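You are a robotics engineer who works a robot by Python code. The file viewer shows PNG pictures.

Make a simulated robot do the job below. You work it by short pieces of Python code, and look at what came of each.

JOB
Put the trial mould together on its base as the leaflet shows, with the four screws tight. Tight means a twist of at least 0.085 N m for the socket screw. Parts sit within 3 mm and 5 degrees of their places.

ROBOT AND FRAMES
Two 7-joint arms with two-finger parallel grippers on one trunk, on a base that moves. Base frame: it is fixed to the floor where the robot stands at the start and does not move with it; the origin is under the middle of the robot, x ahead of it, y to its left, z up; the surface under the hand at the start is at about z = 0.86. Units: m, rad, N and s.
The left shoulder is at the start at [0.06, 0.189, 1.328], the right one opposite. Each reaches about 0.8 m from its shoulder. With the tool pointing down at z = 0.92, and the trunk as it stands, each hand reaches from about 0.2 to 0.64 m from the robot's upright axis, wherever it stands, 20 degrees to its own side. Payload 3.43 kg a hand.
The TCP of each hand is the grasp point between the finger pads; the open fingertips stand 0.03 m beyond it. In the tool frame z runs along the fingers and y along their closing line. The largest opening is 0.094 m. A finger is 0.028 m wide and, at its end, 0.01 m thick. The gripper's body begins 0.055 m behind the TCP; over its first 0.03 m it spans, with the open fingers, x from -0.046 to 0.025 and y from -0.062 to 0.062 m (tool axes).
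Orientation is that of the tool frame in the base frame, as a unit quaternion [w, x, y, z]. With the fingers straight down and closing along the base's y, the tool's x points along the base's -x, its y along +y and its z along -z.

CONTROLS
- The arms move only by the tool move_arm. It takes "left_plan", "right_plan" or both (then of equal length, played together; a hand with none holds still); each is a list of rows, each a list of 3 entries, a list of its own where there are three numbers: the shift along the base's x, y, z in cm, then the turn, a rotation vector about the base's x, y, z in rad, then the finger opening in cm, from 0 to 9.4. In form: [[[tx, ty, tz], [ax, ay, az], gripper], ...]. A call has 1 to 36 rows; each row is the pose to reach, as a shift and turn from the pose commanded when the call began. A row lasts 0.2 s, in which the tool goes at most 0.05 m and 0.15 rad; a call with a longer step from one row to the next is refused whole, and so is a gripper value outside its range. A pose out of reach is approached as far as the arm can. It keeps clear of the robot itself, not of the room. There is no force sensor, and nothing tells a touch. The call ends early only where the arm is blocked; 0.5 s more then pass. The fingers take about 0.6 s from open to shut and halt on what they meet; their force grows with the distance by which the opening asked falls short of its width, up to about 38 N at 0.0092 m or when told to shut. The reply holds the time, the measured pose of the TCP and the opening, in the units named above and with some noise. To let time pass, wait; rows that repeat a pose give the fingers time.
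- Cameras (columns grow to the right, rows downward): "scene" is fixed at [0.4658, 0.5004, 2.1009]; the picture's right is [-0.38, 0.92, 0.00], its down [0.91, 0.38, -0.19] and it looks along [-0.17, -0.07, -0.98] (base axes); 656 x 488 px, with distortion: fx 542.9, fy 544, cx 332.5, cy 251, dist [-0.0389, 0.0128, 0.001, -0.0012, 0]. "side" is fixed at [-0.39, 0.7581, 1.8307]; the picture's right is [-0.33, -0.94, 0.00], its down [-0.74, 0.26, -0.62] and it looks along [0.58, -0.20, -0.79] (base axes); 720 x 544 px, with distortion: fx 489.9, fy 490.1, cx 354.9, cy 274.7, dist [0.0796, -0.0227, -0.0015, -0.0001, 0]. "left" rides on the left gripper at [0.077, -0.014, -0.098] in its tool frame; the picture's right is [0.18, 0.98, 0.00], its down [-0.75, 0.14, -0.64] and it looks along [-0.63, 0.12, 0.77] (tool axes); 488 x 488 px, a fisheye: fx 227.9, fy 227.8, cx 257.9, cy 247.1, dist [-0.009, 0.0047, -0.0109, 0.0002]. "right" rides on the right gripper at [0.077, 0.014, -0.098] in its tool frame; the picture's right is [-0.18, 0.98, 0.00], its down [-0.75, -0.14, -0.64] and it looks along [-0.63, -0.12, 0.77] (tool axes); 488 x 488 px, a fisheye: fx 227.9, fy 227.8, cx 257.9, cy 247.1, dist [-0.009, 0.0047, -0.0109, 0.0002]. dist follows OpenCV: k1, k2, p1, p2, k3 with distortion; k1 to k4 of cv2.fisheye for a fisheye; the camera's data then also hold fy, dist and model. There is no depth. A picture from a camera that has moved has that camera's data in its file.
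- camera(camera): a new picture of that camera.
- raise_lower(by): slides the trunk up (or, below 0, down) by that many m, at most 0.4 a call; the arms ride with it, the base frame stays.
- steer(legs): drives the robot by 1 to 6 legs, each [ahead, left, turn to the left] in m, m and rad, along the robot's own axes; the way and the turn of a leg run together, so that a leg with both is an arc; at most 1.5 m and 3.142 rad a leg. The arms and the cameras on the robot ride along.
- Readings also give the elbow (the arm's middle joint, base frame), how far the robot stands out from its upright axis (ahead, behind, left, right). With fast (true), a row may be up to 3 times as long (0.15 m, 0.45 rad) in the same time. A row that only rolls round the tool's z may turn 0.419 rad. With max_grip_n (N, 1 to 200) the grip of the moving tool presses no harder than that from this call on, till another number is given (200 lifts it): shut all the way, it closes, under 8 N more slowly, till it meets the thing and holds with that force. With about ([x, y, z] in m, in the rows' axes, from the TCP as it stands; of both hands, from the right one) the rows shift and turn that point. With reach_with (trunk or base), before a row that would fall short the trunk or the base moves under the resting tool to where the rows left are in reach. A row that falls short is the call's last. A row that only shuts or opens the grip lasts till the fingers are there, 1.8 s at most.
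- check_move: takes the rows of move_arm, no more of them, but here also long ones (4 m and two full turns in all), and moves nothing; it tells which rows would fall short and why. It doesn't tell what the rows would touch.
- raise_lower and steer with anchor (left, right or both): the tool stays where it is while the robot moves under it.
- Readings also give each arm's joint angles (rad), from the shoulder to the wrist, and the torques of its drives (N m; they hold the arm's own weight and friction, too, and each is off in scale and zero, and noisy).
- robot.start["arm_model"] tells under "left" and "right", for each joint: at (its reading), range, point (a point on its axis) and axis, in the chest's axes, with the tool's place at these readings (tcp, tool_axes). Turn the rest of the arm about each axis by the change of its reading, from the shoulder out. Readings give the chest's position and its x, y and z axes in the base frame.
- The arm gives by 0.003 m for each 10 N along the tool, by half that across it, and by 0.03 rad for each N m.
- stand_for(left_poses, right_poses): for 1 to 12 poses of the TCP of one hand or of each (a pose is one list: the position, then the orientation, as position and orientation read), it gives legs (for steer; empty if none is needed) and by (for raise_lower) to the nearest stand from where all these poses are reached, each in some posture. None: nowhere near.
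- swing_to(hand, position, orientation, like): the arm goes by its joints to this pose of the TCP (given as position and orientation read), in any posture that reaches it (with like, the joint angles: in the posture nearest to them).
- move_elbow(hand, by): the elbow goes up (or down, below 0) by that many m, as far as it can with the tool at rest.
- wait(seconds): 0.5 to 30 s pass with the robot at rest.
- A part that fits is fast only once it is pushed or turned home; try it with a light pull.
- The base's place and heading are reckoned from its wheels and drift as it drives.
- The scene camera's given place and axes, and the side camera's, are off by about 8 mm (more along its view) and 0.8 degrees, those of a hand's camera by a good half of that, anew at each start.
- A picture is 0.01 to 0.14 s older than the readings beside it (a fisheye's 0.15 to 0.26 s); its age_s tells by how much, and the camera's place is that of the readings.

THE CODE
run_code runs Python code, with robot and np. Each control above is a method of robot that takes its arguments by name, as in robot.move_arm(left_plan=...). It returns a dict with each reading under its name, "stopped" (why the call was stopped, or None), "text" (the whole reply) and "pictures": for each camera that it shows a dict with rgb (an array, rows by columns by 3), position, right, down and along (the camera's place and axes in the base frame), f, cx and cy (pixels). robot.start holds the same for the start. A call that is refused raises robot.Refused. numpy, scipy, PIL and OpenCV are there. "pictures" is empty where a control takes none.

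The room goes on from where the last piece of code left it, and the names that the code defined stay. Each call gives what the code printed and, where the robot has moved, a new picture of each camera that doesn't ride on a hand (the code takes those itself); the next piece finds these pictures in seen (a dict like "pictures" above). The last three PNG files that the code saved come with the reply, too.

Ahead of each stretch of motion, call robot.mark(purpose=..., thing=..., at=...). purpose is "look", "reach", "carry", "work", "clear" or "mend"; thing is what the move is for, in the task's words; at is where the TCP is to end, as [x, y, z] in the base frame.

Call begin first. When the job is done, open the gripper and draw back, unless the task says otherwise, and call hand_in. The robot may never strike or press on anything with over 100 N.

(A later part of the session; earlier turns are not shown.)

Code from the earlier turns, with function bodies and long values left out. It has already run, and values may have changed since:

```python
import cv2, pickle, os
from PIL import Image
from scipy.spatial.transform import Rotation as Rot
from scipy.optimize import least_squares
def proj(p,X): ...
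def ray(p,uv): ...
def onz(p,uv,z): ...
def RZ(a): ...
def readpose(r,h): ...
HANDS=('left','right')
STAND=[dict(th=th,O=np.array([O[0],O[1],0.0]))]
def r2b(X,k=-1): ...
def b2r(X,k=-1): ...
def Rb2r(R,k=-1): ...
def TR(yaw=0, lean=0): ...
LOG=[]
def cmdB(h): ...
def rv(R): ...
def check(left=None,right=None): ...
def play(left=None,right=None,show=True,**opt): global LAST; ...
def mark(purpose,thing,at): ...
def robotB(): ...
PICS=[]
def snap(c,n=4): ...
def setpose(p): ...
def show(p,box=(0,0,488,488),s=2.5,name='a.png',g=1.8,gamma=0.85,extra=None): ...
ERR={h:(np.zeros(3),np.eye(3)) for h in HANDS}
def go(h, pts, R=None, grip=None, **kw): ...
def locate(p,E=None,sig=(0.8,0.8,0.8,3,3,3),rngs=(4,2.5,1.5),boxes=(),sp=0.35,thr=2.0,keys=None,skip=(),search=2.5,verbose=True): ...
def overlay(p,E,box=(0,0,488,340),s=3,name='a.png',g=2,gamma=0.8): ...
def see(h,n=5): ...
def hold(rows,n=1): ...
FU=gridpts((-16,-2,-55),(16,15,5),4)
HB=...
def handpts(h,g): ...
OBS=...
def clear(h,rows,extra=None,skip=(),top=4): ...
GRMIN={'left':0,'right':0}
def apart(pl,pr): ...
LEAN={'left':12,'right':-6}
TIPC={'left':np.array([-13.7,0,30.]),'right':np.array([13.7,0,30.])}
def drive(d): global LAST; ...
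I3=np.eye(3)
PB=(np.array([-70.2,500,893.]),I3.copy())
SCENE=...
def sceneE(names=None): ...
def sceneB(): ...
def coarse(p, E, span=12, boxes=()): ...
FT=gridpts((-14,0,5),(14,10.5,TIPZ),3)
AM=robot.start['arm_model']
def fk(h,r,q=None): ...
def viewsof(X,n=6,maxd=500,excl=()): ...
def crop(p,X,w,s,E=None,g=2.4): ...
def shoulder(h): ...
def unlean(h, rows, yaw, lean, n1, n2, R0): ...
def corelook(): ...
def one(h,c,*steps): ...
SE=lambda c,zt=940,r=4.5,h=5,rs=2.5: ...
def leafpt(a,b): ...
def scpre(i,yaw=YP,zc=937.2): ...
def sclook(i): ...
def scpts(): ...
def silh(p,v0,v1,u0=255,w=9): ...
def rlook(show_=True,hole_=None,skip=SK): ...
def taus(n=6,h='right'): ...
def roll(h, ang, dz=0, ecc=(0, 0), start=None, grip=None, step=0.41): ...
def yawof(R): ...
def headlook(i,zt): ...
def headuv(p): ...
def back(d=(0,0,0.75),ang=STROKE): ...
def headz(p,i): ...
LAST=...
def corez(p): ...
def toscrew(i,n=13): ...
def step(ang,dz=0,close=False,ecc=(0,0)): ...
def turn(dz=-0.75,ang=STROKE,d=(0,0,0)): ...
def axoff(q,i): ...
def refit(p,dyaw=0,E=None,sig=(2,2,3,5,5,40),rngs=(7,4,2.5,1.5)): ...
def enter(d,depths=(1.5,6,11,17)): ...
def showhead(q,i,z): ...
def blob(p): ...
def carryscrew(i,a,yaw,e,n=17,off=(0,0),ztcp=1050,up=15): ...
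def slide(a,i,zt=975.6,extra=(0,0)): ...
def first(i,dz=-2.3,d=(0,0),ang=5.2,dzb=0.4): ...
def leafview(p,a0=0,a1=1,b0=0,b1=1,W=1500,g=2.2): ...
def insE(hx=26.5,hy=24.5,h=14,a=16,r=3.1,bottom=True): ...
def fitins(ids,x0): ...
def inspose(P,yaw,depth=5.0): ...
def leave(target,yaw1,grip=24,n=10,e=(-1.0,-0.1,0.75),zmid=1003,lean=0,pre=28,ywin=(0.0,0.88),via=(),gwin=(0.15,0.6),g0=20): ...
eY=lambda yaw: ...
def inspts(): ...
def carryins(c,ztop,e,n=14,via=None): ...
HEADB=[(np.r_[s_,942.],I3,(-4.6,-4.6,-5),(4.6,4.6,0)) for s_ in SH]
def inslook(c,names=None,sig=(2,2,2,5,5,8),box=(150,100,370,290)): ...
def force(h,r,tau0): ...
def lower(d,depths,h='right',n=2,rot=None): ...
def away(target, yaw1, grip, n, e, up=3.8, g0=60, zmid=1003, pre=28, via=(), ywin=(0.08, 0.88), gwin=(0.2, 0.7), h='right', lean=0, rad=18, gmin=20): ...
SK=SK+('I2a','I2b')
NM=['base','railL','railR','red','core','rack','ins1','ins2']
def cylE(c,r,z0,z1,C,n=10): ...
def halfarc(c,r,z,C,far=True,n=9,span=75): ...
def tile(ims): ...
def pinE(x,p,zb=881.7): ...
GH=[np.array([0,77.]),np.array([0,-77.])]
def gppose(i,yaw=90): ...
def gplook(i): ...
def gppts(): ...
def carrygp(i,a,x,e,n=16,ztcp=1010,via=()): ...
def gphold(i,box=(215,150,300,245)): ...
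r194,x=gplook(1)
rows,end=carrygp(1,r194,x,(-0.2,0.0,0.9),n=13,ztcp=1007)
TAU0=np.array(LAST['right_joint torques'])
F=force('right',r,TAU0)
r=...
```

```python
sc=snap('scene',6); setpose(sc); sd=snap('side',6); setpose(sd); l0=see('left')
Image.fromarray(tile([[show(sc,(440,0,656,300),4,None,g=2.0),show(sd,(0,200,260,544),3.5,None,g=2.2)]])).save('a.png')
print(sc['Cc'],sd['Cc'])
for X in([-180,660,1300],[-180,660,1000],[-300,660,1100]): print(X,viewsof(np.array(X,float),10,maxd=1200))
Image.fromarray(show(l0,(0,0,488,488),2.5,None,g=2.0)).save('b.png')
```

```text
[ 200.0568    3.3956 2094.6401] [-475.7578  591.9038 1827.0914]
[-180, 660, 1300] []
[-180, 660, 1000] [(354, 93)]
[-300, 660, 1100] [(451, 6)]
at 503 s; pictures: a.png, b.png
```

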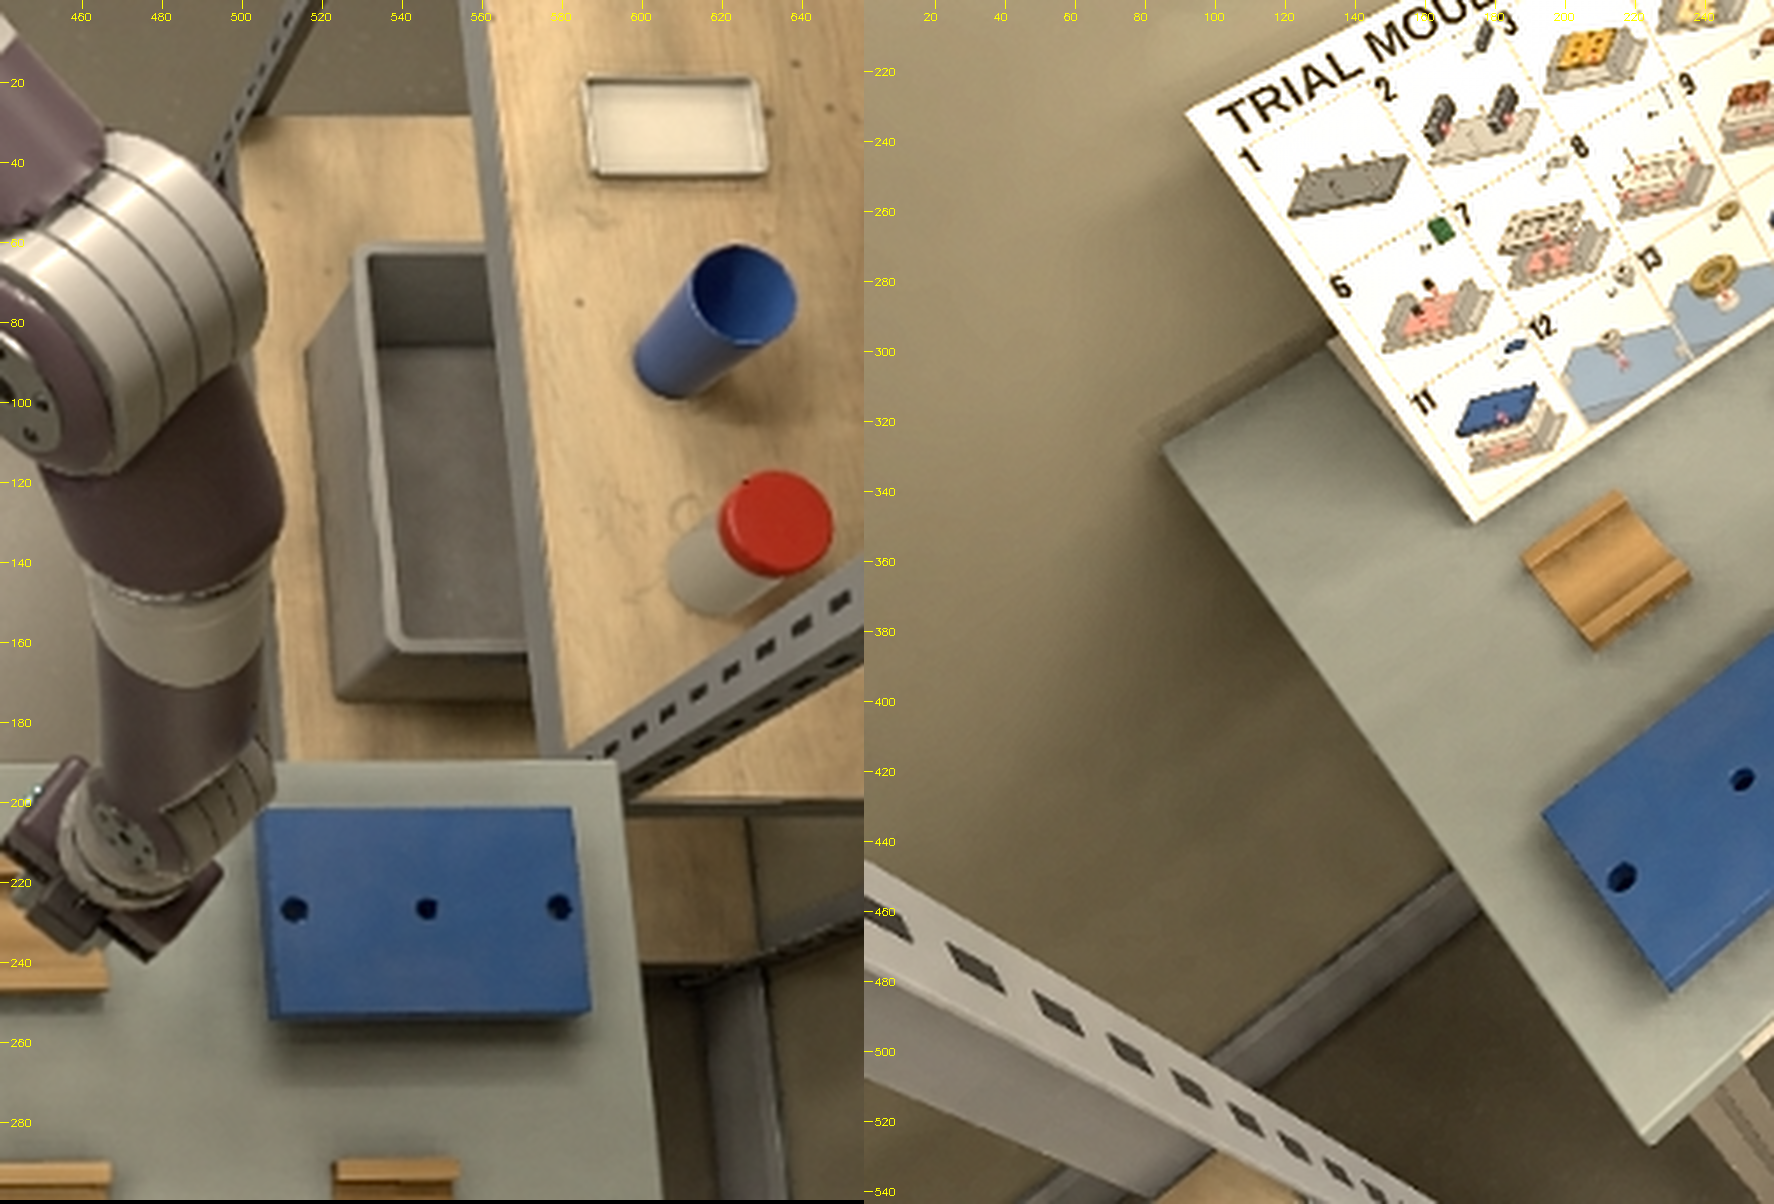

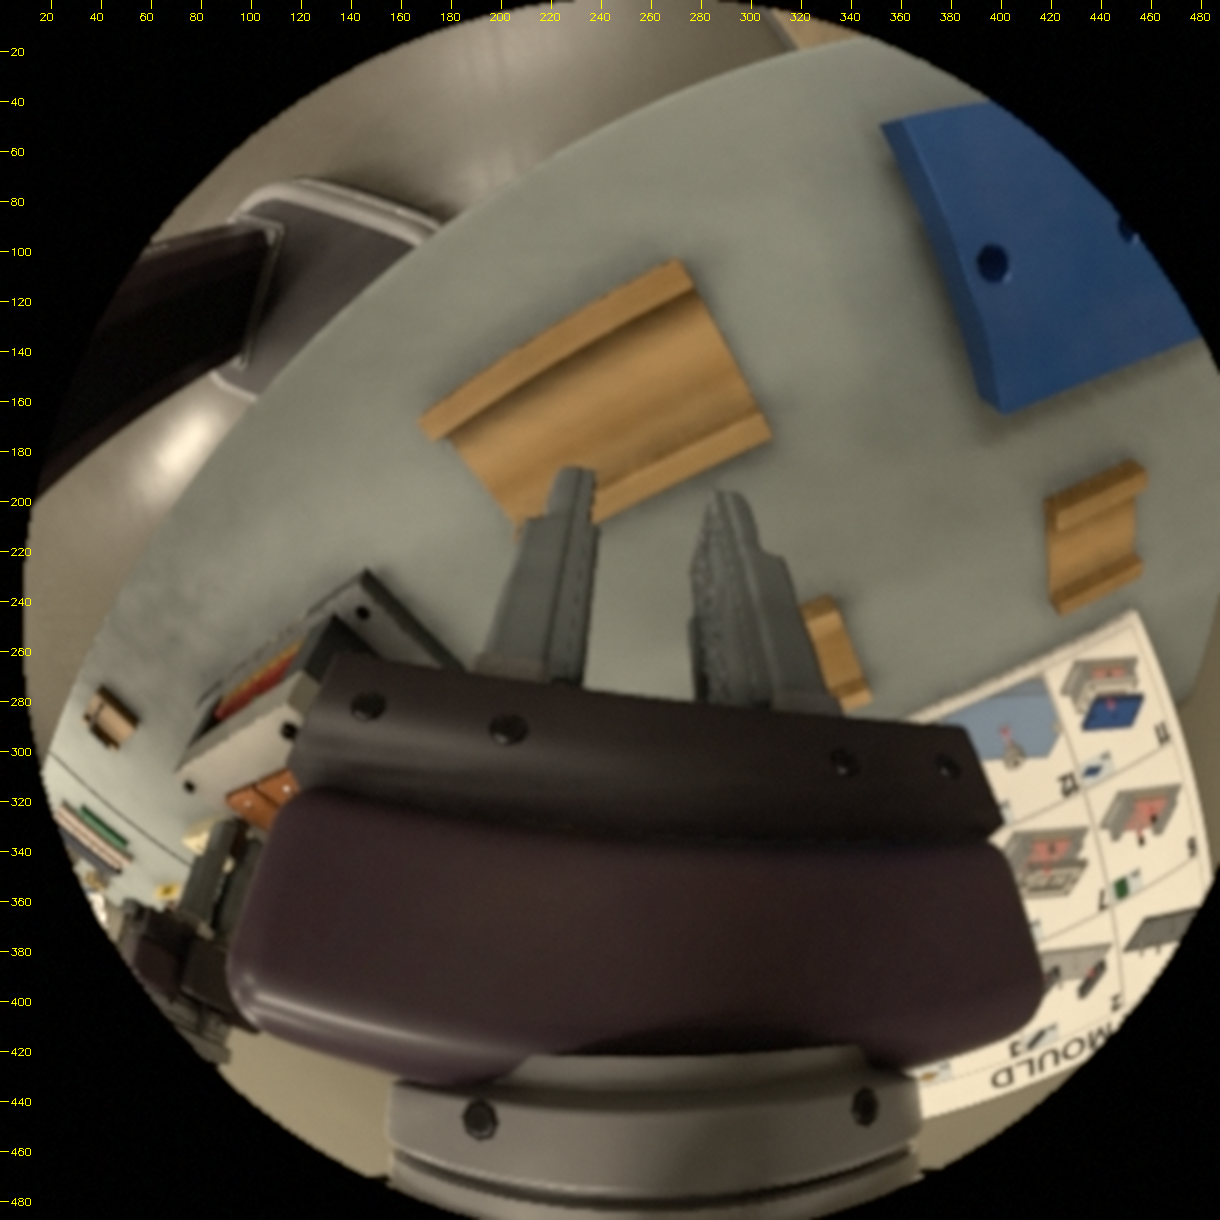

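```python
def az(p,uv): C,v=ray(p,np.array([uv],float)); return C[:2],v[0,:2]/np.linalg.norm(v[0,:2]),v[0]
S_=[az(sc,u) for u in((620,166),(625,173),(625,187))]; D_=[az(sd,u) for u in((60,484),(60,508),(40,524))]
for a in S_:
    print([np.round(a[0]+a[1]*np.linalg.solve(np.c_[a[1],-b[1]],b[0]-a[0])[0]).tolist() for b in D_])
# height of the boards and where the post leaves the pictures
for p,uv in((sc,(656,158)),(sd,(0,470))):
    C,v=ray(p,np.array([uv],float)); v=v[0]; s=np.linalg.norm(np.array([-175,830])-C[:2])/np.linalg.norm(v[:2]); print(C+s*v)
for z in(100,200,700,800):
    print(z,[onz(sc,np.array([uv],float),z)[0,:2].round().tolist() for uv in((500,28),(510,188),(560,0),(580,188),(496,44))])
print(robotB(),{h:r2b(LAST[h+'_elbow']).round() for h in HANDS},{h:shoulder(h).round() for h in HANDS})
```

```text
[[-218.0, 693.0], [-225.0, 706.0], [-233.0, 719.0]]
[[-199.0, 701.0], [-207.0, 714.0], [-215.0, 728.0]]
[[-172.0, 711.0], [-180.0, 726.0], [-188.0, 742.0]]
[-243.9831  795.0843  867.2466]
[-124.2046  745.3816 1315.3653]
100 [[-1083.0, 711.0], [-402.0, 700.0], [-1213.0, 973.0], [-401.0, 973.0], [-1010.0, 689.0]]
200 [[-1018.0, 676.0], [-372.0, 665.0], [-1142.0, 925.0], [-371.0, 925.0], [-950.0, 655.0]]
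700 [[-697.0, 498.0], [-221.0, 490.0], [-788.0, 682.0], [-220.0, 682.0], [-646.0, 483.0]]
800 [[-633.0, 463.0], [-191.0, 455.0], [-717.0, 633.0], [-190.0, 633.0], [-586.0, 449.0]]
(array([-320.7575, -191.6714]), np.float64(30.05090593261769)) {'left': array([-155.,  184., 1425.]), 'right': array([ -28., -128., 1453.])} {'left': array([-362.,   -2.]), 'right': array([-173., -329.])}
at 503 s; pictures: none, as the robot has not moved
```

```python
for h in HANDS: print(h,np.round(AM[h]['range'],2).tolist())
P_,A_,t_,R_=fk('left',LAST); print((r2b(P_)).round(),r2b(t_).round())
def fake(xy,hd,z=1.338):
    # readings of a robot that stands at xy (bench) with this heading
    x,y,a=LAST['robot x, y, heading']; a2=np.radians(hd)+STAND[-1]['th']; p2=b2r([xy[0],xy[1],0]); Q=RZ(a2-a)
    c=Q@(np.array(LAST['chest position'])-[x,y,0])+[p2[0],p2[1],0]; c[2]=z
    return {'chest position':c,'chest axes':(Q@np.array(LAST['chest axes']).T).T}
Q0={'left':np.array([0.2,0.83,0.63,1.31,0,0.36,-1.44]),'right':np.array([-0.17,1.0,0.6,1.3,0,0.3,0.5])}
def ik(h,rd,t,R,q0=None,j5=0.0):
    tt=b2r(t); RR=Rb2r(R); q0=Q0[h] if q0 is None else q0; rg=np.array(AM[h]['range'])
    def f(q):
        P,A,t_,R_=fk(h,rd,q); return np.r_[(t_-tt)*1000,rv(R_@RR.T)*200,(q[4]-j5)*30,0.05*(q-q0)]
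    s=least_squares(f,np.clip(q0,rg[:,0]+1e-3,rg[:,1]-1e-3),bounds=(rg[:,0],rg[:,1])); P=r2b(fk(h,rd,s.x)[0]); return s.x,np.linalg.norm(s.fun[:6]),P
def shelfdist(P):
    X=np.vstack([P[i]+np.linspace(0,1,12)[:,None]*(P[i+1]-P[i]) for i in range(6)])
    return np.linalg.norm(np.c_[np.maximum(X[:,0]+172,0),np.maximum(692-X[:,1],0)],axis=1).min()
def bform(h,c,half=90,w=65,lean=25,zt=30.5,rot=0,pitch=0):
    # the outer finger's pad under the plate's lower edge at the end h; c is the centre of the plate's underside
    sg=1 if h=='left' else -1; Rz=RZ(np.radians(rot)); R=Rz@Rot.from_euler('x',-sg*np.radians(lean)).as_matrix()@TR(0,pitch)
    return np.array(c,float)+Rz@[0,sg*half,0]-R@[0,sg*w/2+PADY[h],zt],R
PADY={'left':0.0,'right':-0.7}
CBL=np.array([-70.2,500,873.])
for xy,hd in(((-390,300),0),((-420,300),0),((-390,250),15),((-380,200),30),((-350,150),30),((-350,150),45),((-330,100),45)):
    rd=fake(xy,hd); s='%s %d:'%(xy,hd)
    for h in HANDS:
        q,e,P=ik(h,rd,*bform(h,CBL)); s+='\n    %s e%.1f q%s elbow%s wrist%s shelf %.0f'%(h,e,q.round(2),P[3].round(),P[5].round(),shelfdist(P))
    print(s)
```

```text
left [[-2.25, 2.25], [-0.31, 2.71], [-0.45, 1.66], [0.03, 2.57], [-2.86, 2.86], [-2.01, 0.96], [-3.0, 3.0]]
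right [[-2.25, 2.25], [-0.31, 2.71], [-0.45, 1.66], [0.03, 2.57], [-2.86, 2.86], [-2.01, 0.96], [-3.0, 3.0]]
[[-362.   -2. 1236.]
 [-362.   -2. 1336.]
 [-277.   75. 1446.]
 [-157.  182. 1425.]
 [-109.  225. 1357.]
 [ -58.  270. 1186.]
 [ -58.  270. 1116.]] [-58. 270. 981.]
(-390, 300) 0:
    left e4.2 q[ 0.59  0.6   1.66  0.52  0.55  0.71 -1.08] elbow[-172.  590. 1341.] wrist[ -66.  661. 1100.] shelf 85
    right e13.1 q[-0.75  0.76  1.66  0.15  0.75  0.43  0.08] elbow[-192.  235. 1312.] wrist[ -63.  355. 1104.] shelf 329
(-420, 300) 0:
    left e3.6 q[ 0.54  0.68  1.66  0.34  0.52  0.78 -0.97] elbow[-197.  582. 1326.] wrist[ -66.  660. 1100.] shelf 81
    right e8.3 q[-0.69  0.82  1.64  0.03  0.7   0.48  0.09] elbow[-215.  228. 1301.] wrist[ -69.  349. 1105.] shelf 332
(-390, 250) 15:
    left e2.2 q[ 0.34  0.85  1.62  0.03  0.43  0.95 -0.91] elbow[-224.  552. 1298.] wrist[ -68.  660. 1101.] shelf 86
    right e6.7 q[-0.65  1.46 -0.21  1.98 -0.5  -0.51  1.41] elbow[ -86.  331. 1373.] wrist[ -79.  340. 1100.] shelf 336
(-380, 200) 30:
    left e2.1 q[ 0.13  1.08  1.08  0.34  0.41  0.96 -0.94] elbow[-220.  544. 1297.] wrist[ -69.  659. 1101.] shelf 89
    right e4.4 q[-0.53  1.46 -0.21  2.02 -0.37 -0.55  1.42] elbow[ -75.  341. 1373.] wrist[ -75.  341. 1100.] shelf 336
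(-350, 150) 30:
    left e1.8 q[ 0.26  1.14  0.9   0.49  0.36  0.96 -1.05] elbow[-199.  530. 1302.] wrist[ -69.  659. 1101.] shelf 96
    right e4.4 q[-0.68  1.47 -0.21  1.9  -0.31 -0.45  1.52] elbow[ -87.  311. 1371.] wrist[ -75.  340. 1100.] shelf 337
(-350, 150) 45:
    left e1.9 q[-0.05  1.52  0.13  0.87  0.38  0.96 -1.01] elbow[-206.  534. 1301.] wrist[ -69.  659. 1101.] shelf 94
    right e2.3 q[-0.45  1.46 -0.21  2.08 -0.22 -0.62  1.45] elbow[ -67.  357. 1373.] wrist[ -73.  341. 1100.] shelf 337
(-330, 100) 45:
    left e9.6 q[ 0.05  1.69 -0.22  1.02  0.34  0.96 -1.07] elbow[-204.  509. 1300.] wrist[ -76.  649. 1104.] shelf 99
    right e2.4 q[-0.55  1.47 -0.21  1.93 -0.19 -0.47  1.53] elbow[ -79.  317. 1372.] wrist[ -73.  340. 1100.] shelf 337
at 503 s; pictures: none, as the robot has not moved
```

```python
for n_,(st,c,l) in enumerate(LOG):
    if 0.06<l['right_gripper_width']<0.085 and l['time_s']<200:
        s='%d t%.0f '%(n_,l['time_s'])
        for h in HANDS:
            t,R=readpose(l,h); s+='| %s cmd%s err%s rot%s g%.1f q%s '%(h[0],r2b(c[h][0],st).round(1),((t-c[h][0])@RZ(STAND[st]['th'])*1000).round(1),np.degrees(rv(R@c[h][1].T)@RZ(STAND[st]['th'])).round(1),l[h+'_gripper_width']*1000,np.round(l[h+'_joint angles'][4:],1))
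        print(s)
print(TIPC,LEAN)
```

```text
6 t26 | l cmd[ 26.6 -37.6 970.2] err[-0.7 -2.1  1.8] rot[0.1 0.  0.2] g59.9 q[ 0.6 -0.  -0.6] | r cmd[190.8 -38.9 971.5] err[-1.8 -2.4  2.4] rot[0.1 0.1 0.2] g60.2 q[0.1 0.7 0.6] 
7 t31 | l cmd[ 30.  281.  899.1] err[ 4.9 -3.8  0.4] rot[ 0.  -0.   0.1] g59.9 q[ 0.6  0.  -0.6] | r cmd[188.4 281.  899.6] err[ 4.1 -4.9  3. ] rot[ 0.1  0.2 -0.1] g60.2 q[0.1 0.7 0.6] 
8 t32 | l cmd[ 38.4 281.  898.2] err[-0.1 -4.1 -0.7] rot[0.  0.5 0.2] g59.9 q[ 0.6  0.  -0.6] | r cmd[181.5 281.  898.8] err[ 7.4 -4.1  2. ] rot[ 0.2 -0.5  0.1] g60.2 q[0.1 0.7 0.6] 
9 t34 | l cmd[ 41.9 281.  910.5] err[-2.9 -2.8 -2.7] rot[0.1 1.4 0.2] g59.9 q[ 0.6  0.  -0.6] | r cmd[178. 281. 911.] err[ 9.7 -5.8  4. ] rot[ 0.2 -1.2  0.1] g60.2 q[0.1 0.7 0.6] 
10 t37 | l cmd[-68.1 281.  968. ] err[-5.3 -3.1 -1.8] rot[-0.1  1.7  0.4] g59.9 q[ 0.6  0.  -0.6] | r cmd[ 68.  281.  966.5] err[ 8.6 -3.6  2.5] rot[ 0.5 -1.1  0.3] g60.3 q[0.2 0.4 0.7] 
11 t41 | l cmd[-68.5   0.1 944. ] err[-7.7 -4.4 -0.4] rot[0.  1.7 0.5] g60.3 q[-0.1 -0.1  0.1] | r cmd[ 67.7  -0.7 942.5] err[ 8.2 -3.   1.3] rot[ 0.4 -1.1  0.3] g60.3 q[0.2 0.4 0.7] 
14 t46 | l cmd[-69.8  -0.4 924.6] err[ 1.3 -4.4  1.5] rot[ 0.1  0.  -0. ] g59.8 q[-0.  -0.1 -0. ] | r cmd[ 78.8  -1.4 928.3] err[ 2.2 -6.1  1.9] rot[ 0.2  0.4 -0.3] g60.1 q[0.2 0.4 0.7] 
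15 t47 | l cmd[-68.3  -0.4 907.1] err[ 1.5 -4.9  6.2] rot[-0.  -0.3 -0.1] g59.4 q[-0.  -0.2 -0. ] | r cmd[ 78.8  -1.4 928.3] err[ 1.7 -5.9  2.3] rot[ 0.1  0.3 -0.3] g60.1 q[0.2 0.4 0.7] 
33 t112 | l cmd[ 46.7 475.9 903.1] err[2.8 2.2 8.5] rot[ 0.4 -0.6  0.3] g59.8 q[-0.5  0.   0.5] | r cmd[155.6 477.3 912.1] err[1.5 1.  1.7] rot[ 0.  -0.1  0.4] g69.6 q[ 0.2  0.8 -1. ] 
34 t115 | l cmd[ 39.1 476.1 900.7] err[0.8 3.  0.9] rot[0.3 0.1 0.1] g59.9 q[-0.5  0.   0.5] | r cmd[152.1 478.1 911.3] err[2.8 0.5 1.4] rot[ 0.  -0.1  0.4] g69.6 q[ 0.2  0.8 -1. ] 
35 t117 | l cmd[ 49.9 476.4 915.7] err[-7.4  2.9 -3.3] rot[0.5 1.8 0.3] g59.7 q[-0.5  0.   0.5] | r cmd[139.4 478.1 927.1] err[8.6 2.9 1.7] rot[ 0.1 -1.6  0.3] g71.7 q[ 0.2  0.7 -1. ] 
36 t120 | l cmd[-66.1 476.4 988.7] err[-9.2  3.1 -2.1] rot[0.4 2.1 0.5] g59.7 q[-0.5  0.   0.5] | r cmd[ 23.4 478.1 997.1] err[7.5 3.8 1.7] rot[ 0.3 -1.6  0.3] g71.9 q[ 0.4  0.5 -1. ] 
37 t125 | l cmd[-66.4  -3.1 975.9] err[-6.9 -2.3 -2.7] rot[0.4 1.5 0.6] g59.7 q[-0.5  0.   0.5] | r cmd[ 23.2  -2.4 982.5] err[ 9.5 -2.4  2.2] rot[ 0.3 -1.7  0.2] g71.8 q[ 0.4  0.5 -1. ] 
38 t127 | l cmd[-66.5  -2.3 960.9] err[-7.  -3.5 -2.1] rot[0.4 1.7 0.3] g59.7 q[-0.5  0.   0.5] | r cmd[ 23.1  -1.5 967.5] err[ 8.6 -3.   2. ] rot[ 0.2 -1.8  0.1] g71.9 q[ 0.4  0.5 -1. ] 
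39 t130 | l cmd[-66.1  -2.5 916. ] err[-6.7 -2.6 -1.9] rot[-0.1  2.   0.6] g59.7 q[ 0.  -0.1  0. ] | r cmd[ 23.5  -1.6 923.1] err[ 9.9 -3.   1.8] rot[ 0.2 -1.5 -0.1] g71.9 q[ 0.4  0.5 -1.1] 
40 t132 | l cmd[-80.6  -2.5 908. ] err[ 3.9 -4.7 -0.1] rot[ 0.1 -0.   0.5] g59.9 q[ 0.  -0.2  0. ] | r cmd[ 37.   -1.6 918. ] err[ 3.7 -4.4  1.7] rot[-0.   0.2  0. ] g69.7 q[ 0.4  0.5 -1.1] 
41 t134 | l cmd[-80.6  -2.5 908. ] err[ 2.  -4.4  0.7] rot[0.  0.1 0.3] g59.9 q[ 0.  -0.2  0. ] | r cmd[ 42.   -0.1 907.5] err[ 3.1 -4.7  5.4] rot[-0.   0.8 -0.1] g69.8 q[ 0.4  0.6 -1.1] 
{'left': array([-13.7,   0. ,  30. ]), 'right': array([13.7,  0. , 30. ])} {'left': 12, 'right': -6}
at 503 s; pictures: none, as the robot has not moved
```

```python
rb,hd=robotB(); Q=RZ(np.radians(hd))[:2,:2]
def orthoR(p,z,s=1.3,L=400,g=2.5):
    n=int(2*L*s); yy,xx=np.meshgrid(L-(np.arange(n)+.5)/s,L-(np.arange(n)+.5)/s); X=np.c_[np.c_[xx.ravel(),yy.ravel()]@Q.T+rb,np.full(xx.size,z)]
    uv=proj(p,X).reshape(n,n,2).astype(np.float32); a=(np.clip(cv2.remap(p['img'].astype(np.float32),uv[...,0],uv[...,1],cv2.INTER_CUBIC)*g/255,0,1)**0.8*255).astype(np.uint8)
    for v in range(-L,L,50):
        k=int((L-v)*s); cv2.putText(a,str(v),(k-10,12),0,0.35,(255,255,0)); cv2.putText(a,str(v),(2,k+3),0,0.35,(255,255,0))
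        for w in range(-L,L,50): cv2.circle(a,(k,int((L-w)*s)),1,(255,255,0),-1)
    return a
Image.fromarray(tile([[orthoR(sd,200,1.15),orthoR(sc,200,1.15)]])).save('a.png')
BF={'left':dict(w=80,lean=23),'right':dict(w=56,lean=31)}
for xy,c in(((-321,200),CBL),((-321,200),CBL+[0,0,110]),((-321,-215),np.array([0,0,983.])),((-321,-215),np.array([0,0,937.])),((-321,-192),np.array([-70,108,958.]))):
    rd=fake(xy,30); s='%s %s:'%(xy,c)
    for h in HANDS:
        q,e,P=ik(h,rd,*bform(h,c,**BF[h]),q0=Q0[h] if h=='left' else np.array([-0.4,0.7,0.8,1.6,0,-0.5,1.1])); s+='\n    %s e%.1f q%s elbow%s wrist%s shelf %.0f'%(h,e,q.round(2),P[3].round(),P[5].round(),shelfdist(P))
    print(s)
```

```text
(-321, 200) [-70.2 500.  873. ]:
    left e1.8 q[ 0.19  0.85  1.59  0.04  0.36  0.96 -0.97] elbow[-215.  518. 1299.] wrist[ -69.  644. 1106.] shelf 104
    right e2.2 q[-0.67  1.51 -0.21  2.16 -0.25 -0.84  1.41] elbow[ -54.  360. 1358.] wrist[ -73.  314. 1090.] shelf 347
(-321, 200) [-70.2 500.  983. ]:
    left e1.8 q[ 0.19  0.34  1.52  0.62  0.36  0.96 -0.97] elbow[-215.  518. 1409.] wrist[ -69.  644. 1216.] shelf 104
    right e2.6 q[-0.67  1.14 -0.21  2.42 -0.27 -0.74  1.44] elbow[ -65.  334. 1471.] wrist[ -73.  313. 1200.] shelf 357
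(-321, -215) [  0.   0. 983.]:
    left e2.3 q[-0.09  0.38  1.58  0.44  0.43  0.96 -0.73] elbow[-187.   56. 1393.] wrist[   1.  143. 1216.] shelf 575
    right e4.8 q[-0.26  1.16 -0.21  2.54 -0.49 -0.82  1.22] elbow[  35. -144. 1466.] wrist[  -6. -185. 1200.] shelf 858
(-321, -215) [  0.   0. 937.]:
    left e2.3 q[-0.09  0.58  1.64  0.18  0.43  0.96 -0.73] elbow[-187.   56. 1347.] wrist[   1.  143. 1170.] shelf 575
    right e4.3 q[-0.26  1.33 -0.21  2.44 -0.47 -0.87  1.18] elbow[  48. -133. 1416.] wrist[  -5. -185. 1154.] shelf 854
(-321, -192) [-70. 108. 958.]:
    left e1.8 q[ 0.19  0.43  1.58  0.47  0.36  0.96 -0.97] elbow[-215.  126. 1384.] wrist[ -69.  252. 1191.] shelf 452
    right e2.5 q[-0.67  1.23 -0.21  2.37 -0.26 -0.78  1.43] elbow[ -61.  -48. 1445.] wrist[ -73.  -79. 1175.] shelf 738
at 503 s; pictures: a.png
```

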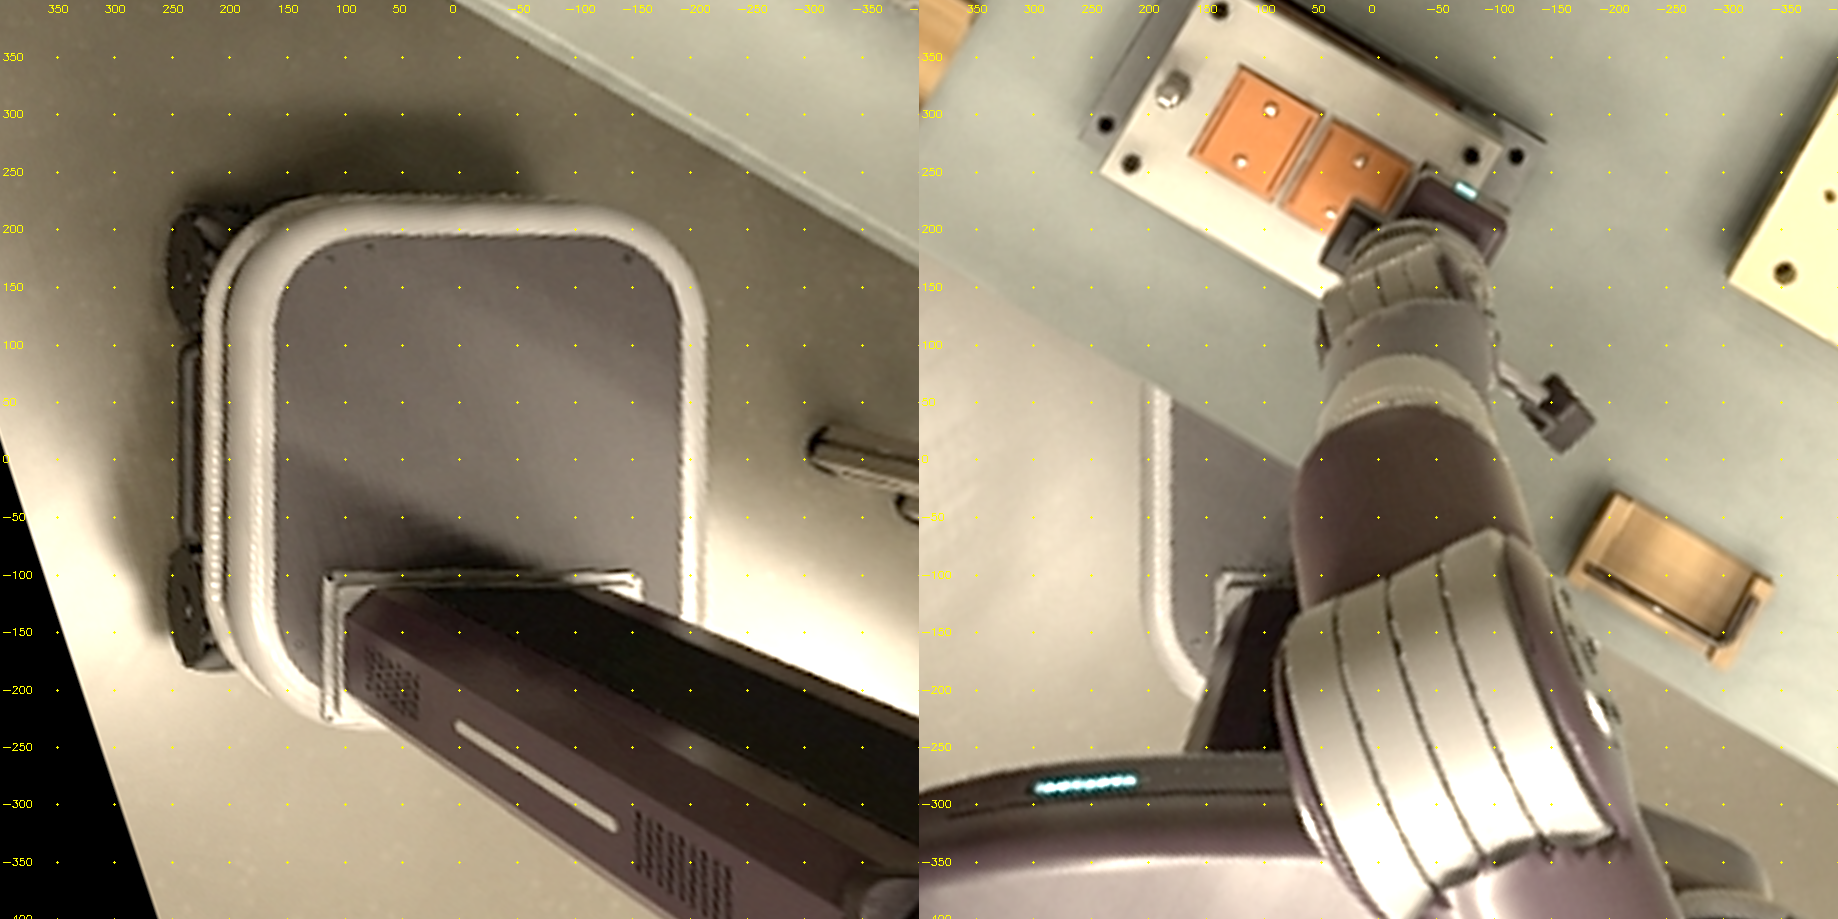

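```python
def tilt(l,ph): return Rot.from_rotvec(np.radians(l)*np.array([np.sin(np.radians(ph)),-np.cos(np.radians(ph)),0])).as_matrix()
sm=lambda t,w: (lambda a: 0.4*a+0.6*a*a*(3-2*a))(np.clip((t-w[0])/(w[1]-w[0]),0,1))
def goL(h,pts,yaws,leans,phs,grip,n,start=None,ywin=(0,1),lwin=(0,1),pwin=(0,1),**kw):
    # heading, lean and the lean's direction (deg; None = in the arm's plane) each change over their own share of the rows
    rows=go(h,pts,None,grip,n=n,start=start,**kw); s0=cmdB(h) if start is None else start; Re=ERR[h][1]; S=shoulder(h); out=[]
    def Rof(t,p):
        az=np.degrees(np.arctan2(*(p[:2]-S)[::-1])); a,b=[az if x is None else (az+180 if x=='in' else x) for x in phs]; b=a+(b-a+180)%360-180
        return Re.T@tilt(leans[0]+(leans[1]-leans[0])*sm(t,lwin),a+(b-a)*sm(t,pwin))@TR(yaws[0]+(yaws[1]-yaws[0])*sm(t,ywin))
    d0=rv(s0[1]@Rof(0,s0[0]).T)
    for i,r_ in enumerate(rows): t=(i+1)/n; out.append((r_[0],Rot.from_rotvec(d0*(1-t)).as_matrix()@Rof(t,r_[0]),r_[2]))
    st=[s0]+out; print(h,'max step',max(np.linalg.norm(a[0]-b[0]) for a,b in zip(st[1:],st[:-1])).round(1),max(np.linalg.norm(rv(a[1]@b[1].T)) for a,b in zip(st[1:],st[:-1])).round(3),'d0',np.degrees(np.linalg.norm(d0)).round(1))
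    return out
SV=dict(ERR); print(SV['left'][0])
C0=np.array([-70.2,108,960.]); ERR['right']=(np.array([0.0,1.0,0.9]),I3); ERR['left']=(np.array([0.0,2.5,0.7]),I3)
t,R=cmdB('right'); rr=[(t+[0,0,4.4],R,0),(t+[0,0,4.4],R,26)]; s=rr[-1][0]+ERR['right'][0]
tR,RR=bform('right',C0,96,**BF['right']); tL,RL=bform('left',C0,96,**BF['left'])
rr+=goL('right',[[s[0],s[1],1022],[-45,-40,1026],tR],(90,0),(0,31),(None,90),56,19,start=rr[-1],ywin=(0.12,0.97),lwin=(0.2,0.95),pwin=(0.5,1),gwin=(0.3,0.8),rad=22)
yl=yawof(cmdB('left')[1]); rl=goL('left',[[-66,235,1003],tL],(yl,0),(0,23),(-90,-90),80,21,ywin=(0.1,0.9),lwin=(0.2,0.95),gwin=(0.3,0.8))
print(np.abs(rr[-1][1]-RR).max(),np.abs(rl[-1][1]-RL).max())
GRMIN['right']=20; GRMIN['left']=0; clear('right',rr[2:],skip=('g1',)); clear('right',rr[5:]); clear('left',rl); apart(rl,rr); check(left=rl,right=rr)
```

```text
[-0.0268  2.5265  0.701 ]
right max step 11.9 0.138 d0 0.0
left max step 7.0 0.063 d0 0.1
3.153698649388063e-17 2.3925381291581112e-17
right 19 rows; nearest: [('core', (6.6, 0)), ('ins1', (9.1, 0)), ('head0', (18.7, 0)), ('head1', (19.8, 0))]
right 16 rows; nearest: [('g1', (2.8, 0)), ('ins1', (9.7, 0)), ('core', (11.7, 0)), ('head0', (22.0, 0))]
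left 21 rows; nearest: [('core', (61.9, 18)), ('head3', (62.1, 20)), ('g0', (66.1, 20)), ('railL', (81.4, 17))]
hands apart 46.0 20
every row is in reach
at 503 s; pictures: scene, side
```

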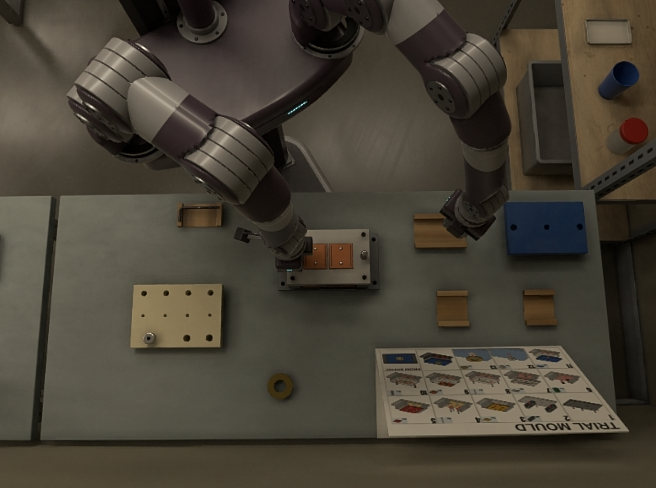

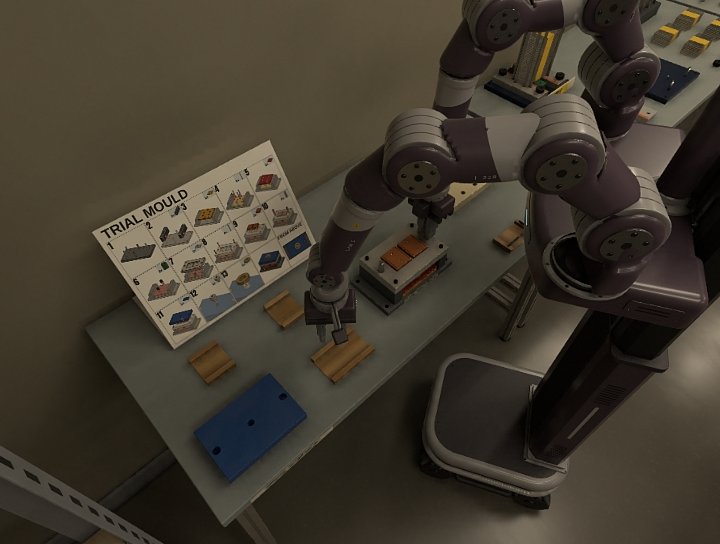

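```python
t,R=cmdB('right'); rr=[(t+[0,0,4.4],R,0),(t+[0,0,4.4],R,28),(t+[0,0,9],R,28),(t+[0,0,18],R,28)]; s=rr[-1][0]+ERR['right'][0]
rr+=goL('right',[[s[0],s[1],1024],[-45,-40,1028],tR],(90,0),(0,31),(None,90),56,18,start=rr[-1],ywin=(0.06,1),lwin=(0.2,1),pwin=(0.5,1),gwin=(0.3,0.8),rad=22)
rl=goL('left',[[-66,235,1003],tL],(yl,0),(0,23),(-90,-90),80,22,ywin=(0.1,0.9),lwin=(0.2,0.95),gwin=(0.3,0.8))
def cyl(h,rows,c,r,top):
    out=[]
    for t_,R_,g in rows:
        X=handpts(h,max(g,20))@R_.T+t_+ERR[h][0]; out.append(round(float(np.hypot(np.maximum(np.linalg.norm(X[:,:2]-c,axis=1)-r,0),np.maximum(X[:,2]-top,0)).min()),1))
    return out
print(cyl('right',rr,GH[1],6.5,966.5)); apart(rl,rr); check(left=rl,right=rr)
mark('reach','blue plate',tR+[0,392,-87])
r=play(left=hold(rl),right=hold(rr))
print({h:r2b(LAST[h+'_elbow']).round() for h in HANDS},LAST['stands out'])
a200=see('right'); locate(a200,sceneE(NM),sig=(2,2,2,5,5,5),boxes=sceneB()+HEADB,skip=SK); b200=see('left'); locate(b200,sceneE(NM),sig=(2,2,2,5,5,5),boxes=sceneB()+HEADB,skip=SK)
a200['edgepts']=[];b200['edgepts']=[]
Image.fromarray(tile([[overlay(p,sceneE(NM+['blue']),(0,0,488,400),2,None,g=1.6) for p in(b200,a200)]])).save('a.png')
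```

```text
right max step 11.7 0.132 d0 0.0
left max step 6.7 0.06 d0 0.1
[3.2, 7.2, 7.2, 7.2, 7.2, 7.3, 7.5, 11.7, 18.3, 22.7, 23.9, 24.7, 29.2, 36.2, 44.3, 52.7, 57.7, 62.1, 67.5, 71.4, 72.1, 71.0]
hands apart 46.0 21
every row is in reach
left B [ -65.3  174.2 1003.8] err [ 4.9 -2.4  0.8] rot [ 0.29  0.11 -0.01] grip 80.4 q [ 0.18  0.76  0.7   1.37  0.51  0.64 -1.17] tau [0.21, -16.77, -6.09, -1.29, 0.17, 0.39, 0.18]
right B [ -67.    15.9 1001.4] err [ 3.2 -4.   1.4] rot [-0.13  0.18  0.24] grip 55.8 q [-0.63  0.16  1.57  1.23  2.54  0.38 -1.37] tau [-0.64, -8.04, -7.95, -2.28, -0.15, 0.44, -0.04]
t 509.8 stopped None chest z 1.3406
{'left': array([-155.,  172., 1440.]), 'right': array([-102., -166., 1441.])} [0.499, 0.255, 0.319, 0.279]
right 199 moved [-0.89 -1.2  -0.1  -6.24 -0.82  0.19] +- [0.17 0.33 0.17 2.2  1.63 1.42] {'BH2': [-0.4, 0.4]} edges 579 0.36
   tool [ -71.09   19.69 1000.82] [30.64 -0.04  0.02] err [-0.89 -0.2   0.8 ] [-6.2 -0.8  0.2]
left 200 moved [-0.3   1.75 -0.04  4.73  4.76 -2.72] +- [0.23 0.16 0.3  1.03 1.26 0.84] {'BH2': [0.2, -0.2], 'BH3': [0.4, 0.0]} edges 941 0.34
   tool [ -70.5   180.85 1003.67] [-22.73   0.3   -0.1 ] err [-0.3   4.25  0.66] [ 4.7  4.8 -2.7]
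at 510 s; pictures: scene, side, a.png
```

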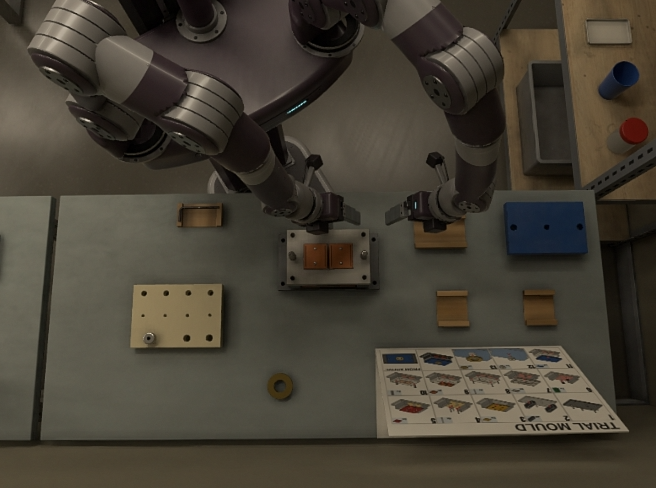

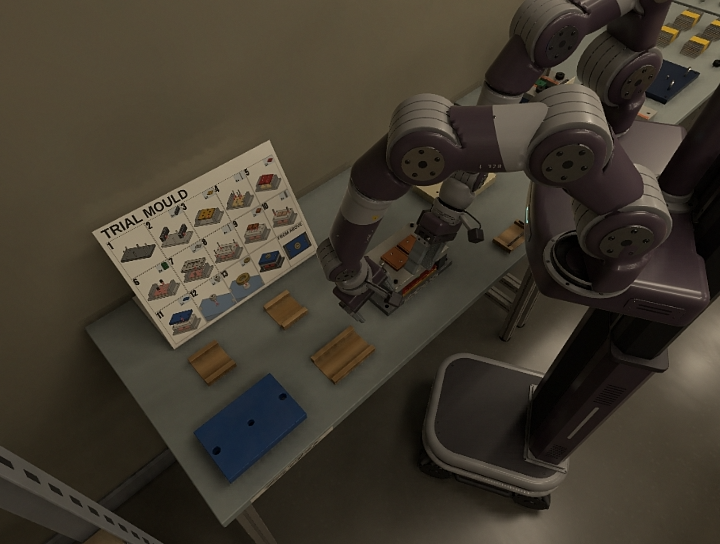

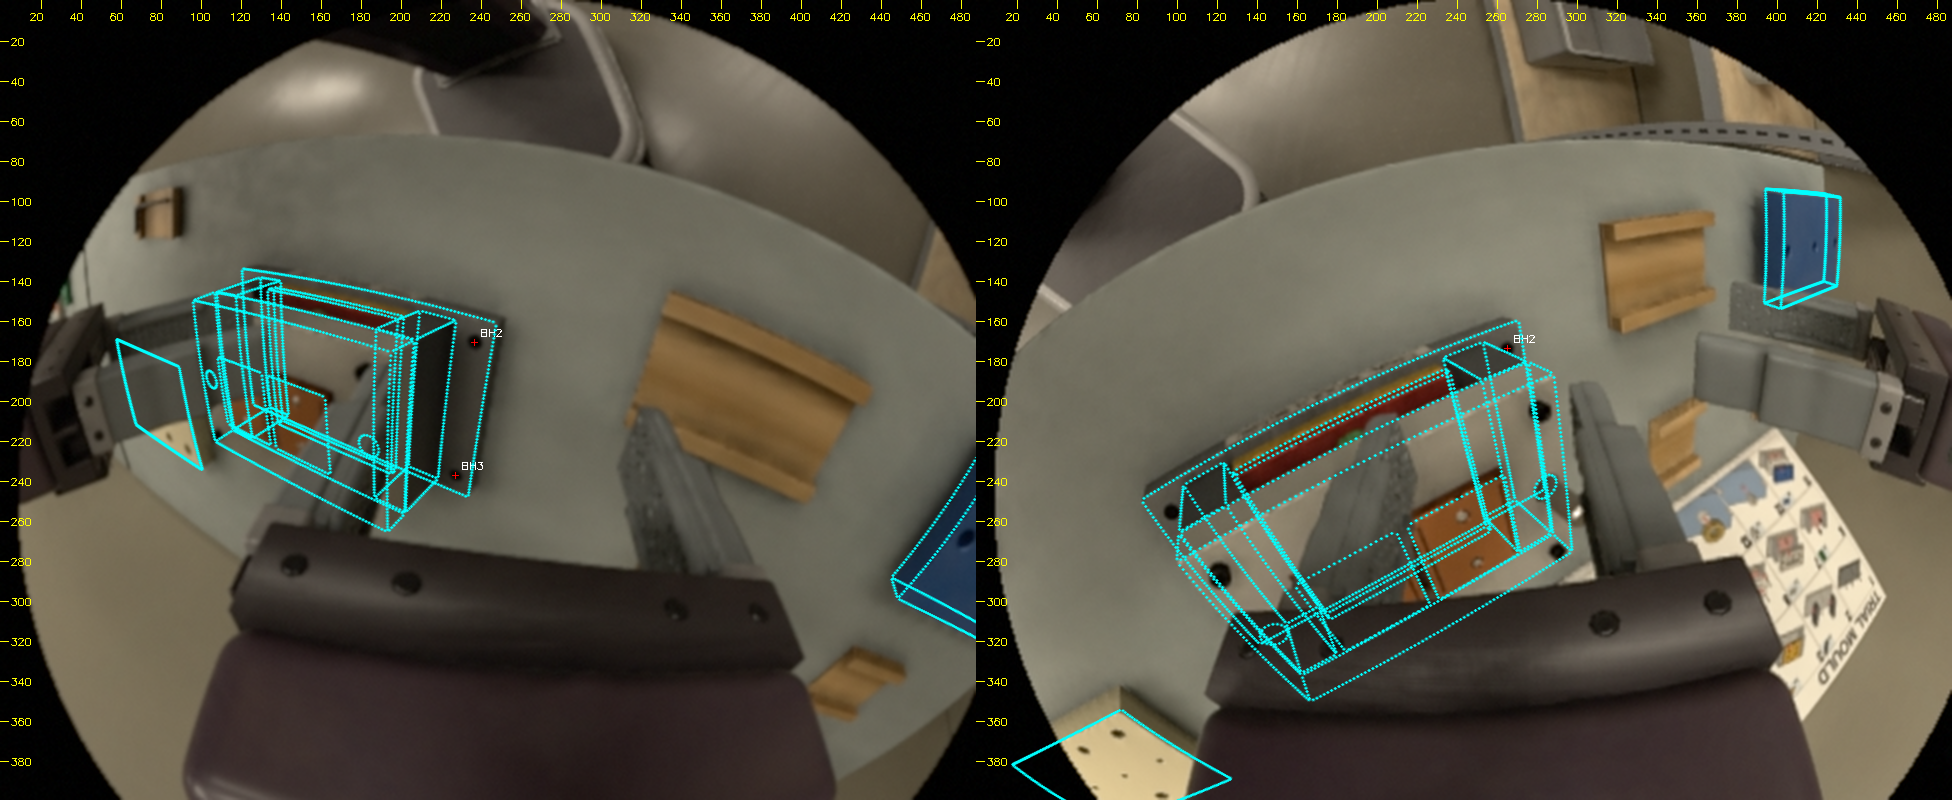

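```python
def brows(c,half,n,via=(),**kw):
    out={}
    for h in HANDS:
        hf=half[h] if isinstance(half,dict) else half; t,R=bform(h,c,hf,**BF[h]); out[h]=go(h,[bform(h,v,hf,**BF[h])[0] for v in via]+[t],R,BF[h]['w'],n=n,**kw)
    return out
seq={h:[] for h in HANDS}
for c,hf in(((-70,108,915),96),((-70,108,873),96),((-70,108,873),78),((-70,108,930),78),((-70,108,985),78),((-35,70,985),78),((0,23,985),78),((0,23,960),78),((0,23,937),78),((0,23,937),96),((0,23,1000),96)):
    for h in HANDS: seq[h].append(bform(h,np.array(c,float),hf,**BF[h])+(BF[h]['w'],))
check(left=seq['left'],right=seq['right']); apart(seq['left'],seq['right'])
for h in HANDS:
    for k in(1,4,6,8):
        q,e,P=ik(h,LAST,*seq[h][k][:2],q0=np.array(LAST[h+'_joint angles']),j5=LAST[h+'_joint angles'][4]); print(h,k,q.round(2),e.round(2))
```

```text
every row is in reach
hands apart 11.5 7
left 1 [ 0.21  0.99  0.84  1.01  0.51  0.64 -1.2 ] 0.0
left 4 [ 0.17  0.64  0.75  1.42  0.51  0.66 -1.15] 0.0
left 6 [-0.11  0.42  1.33  0.8   0.51  0.82 -0.81] 0.0
left 8 [-0.11  0.57  1.44  0.54  0.51  0.82 -0.81] 0.0
right 1 [-0.65  0.56  1.66  0.77  2.6   0.4  -1.41] 1.13
right 4 [-0.68  0.17  1.44  1.3   2.54  0.33 -1.31] 0.0
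right 6 [-0.28  0.67  0.64  2.02  2.54  0.68 -1.77] 0.0
right 8 [-0.28  0.7   0.88  1.74  2.54  0.68 -1.77] 0.0
at 510 s; pictures: scene, side
```

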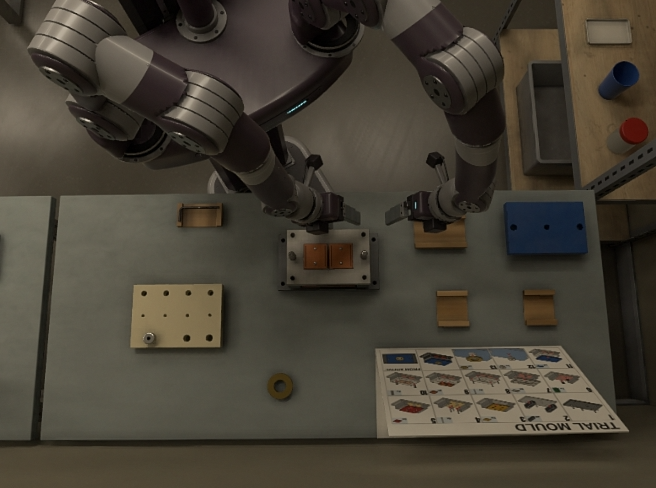

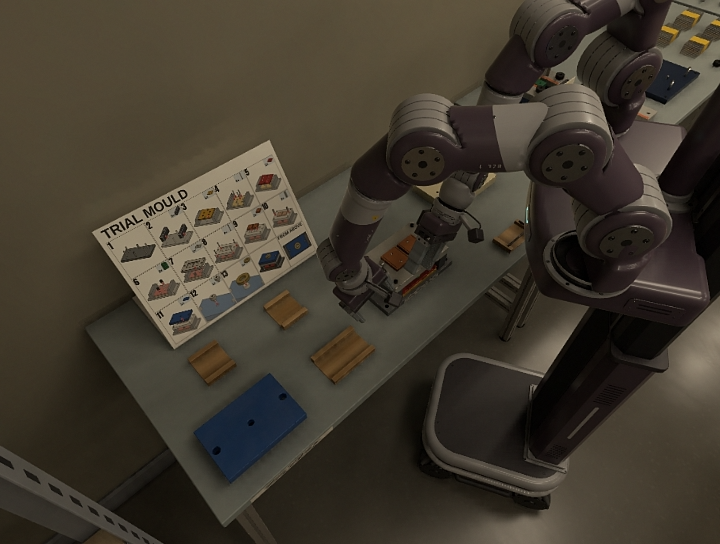

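```python
OLD=dict(ERR); mark('reach','blue plate',bform('right',CBL,96,**BF['right'])[0])
drive((-24,377))
NB=['blue','leaf']
ps=[]
for h in HANDS:
    p=see(h); coarse(p,sceneE(['blue']),boxes=sceneB()); locate(p,sceneE(['blue']),sig=(5,5,1.5,3,3,8),boxes=sceneB(),keys=[]); ps.append(p)
Image.fromarray(tile([[overlay(p,sceneE(NM+['blue','leaf']),(0,0,488,400),2,None,g=1.6) for p in ps]])).save('a.png')
```

```text
robot (array([-345.2326,  181.9996]), np.float64(30.16549749164386)) None
left B [ -92.7  558.  1003.8] err [2.7 7.2 0.8] rot [0.16 0.05 0.01] grip 80.4 q [ 0.18  0.75  0.7   1.38  0.51  0.64 -1.17] tau [-0.84, -17.02, -6.12, -1.08, 0.2, 0.44, 0.19]
right B [ -93.4  400.2 1001.2] err [1.7 6.2 1.2] rot [-0.17  0.16  0.21] grip 55.8 q [-0.62  0.16  1.58  1.23  2.54  0.39 -1.37] tau [-0.08, -8.38, -7.37, -1.75, -0.17, 0.49, -0.06]
t 512.0 stopped None chest z 1.3407
coarse (np.float64(0.0), np.float64(-4.0))
left 201 moved [ 0.95 -0.04 -0.44 -2.65  5.2   0.92] +- [0.28 0.34 0.33 2.41 2.33 1.53] {} edges 255 0.18
   tool [ -94.76  550.98 1003.22] [-22.88   0.56   0.12] err [0.65 0.21 0.22] [ 2.1 10.  -1.8]
coarse (np.float64(0.0), np.float64(-5.0))
right 202 moved [-0.26  0.04  0.08  2.31  0.85  3.96] +- [0.31 0.2  0.41 1.78 2.26 1.26] {} edges 347 0.15
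   tool [ -96.25  388.9  1000.91] [30.78  0.1   0.34] err [-1.15 -5.16  0.88] [-3.9  0.   4.1]
at 512 s; pictures: scene, side, a.png
```

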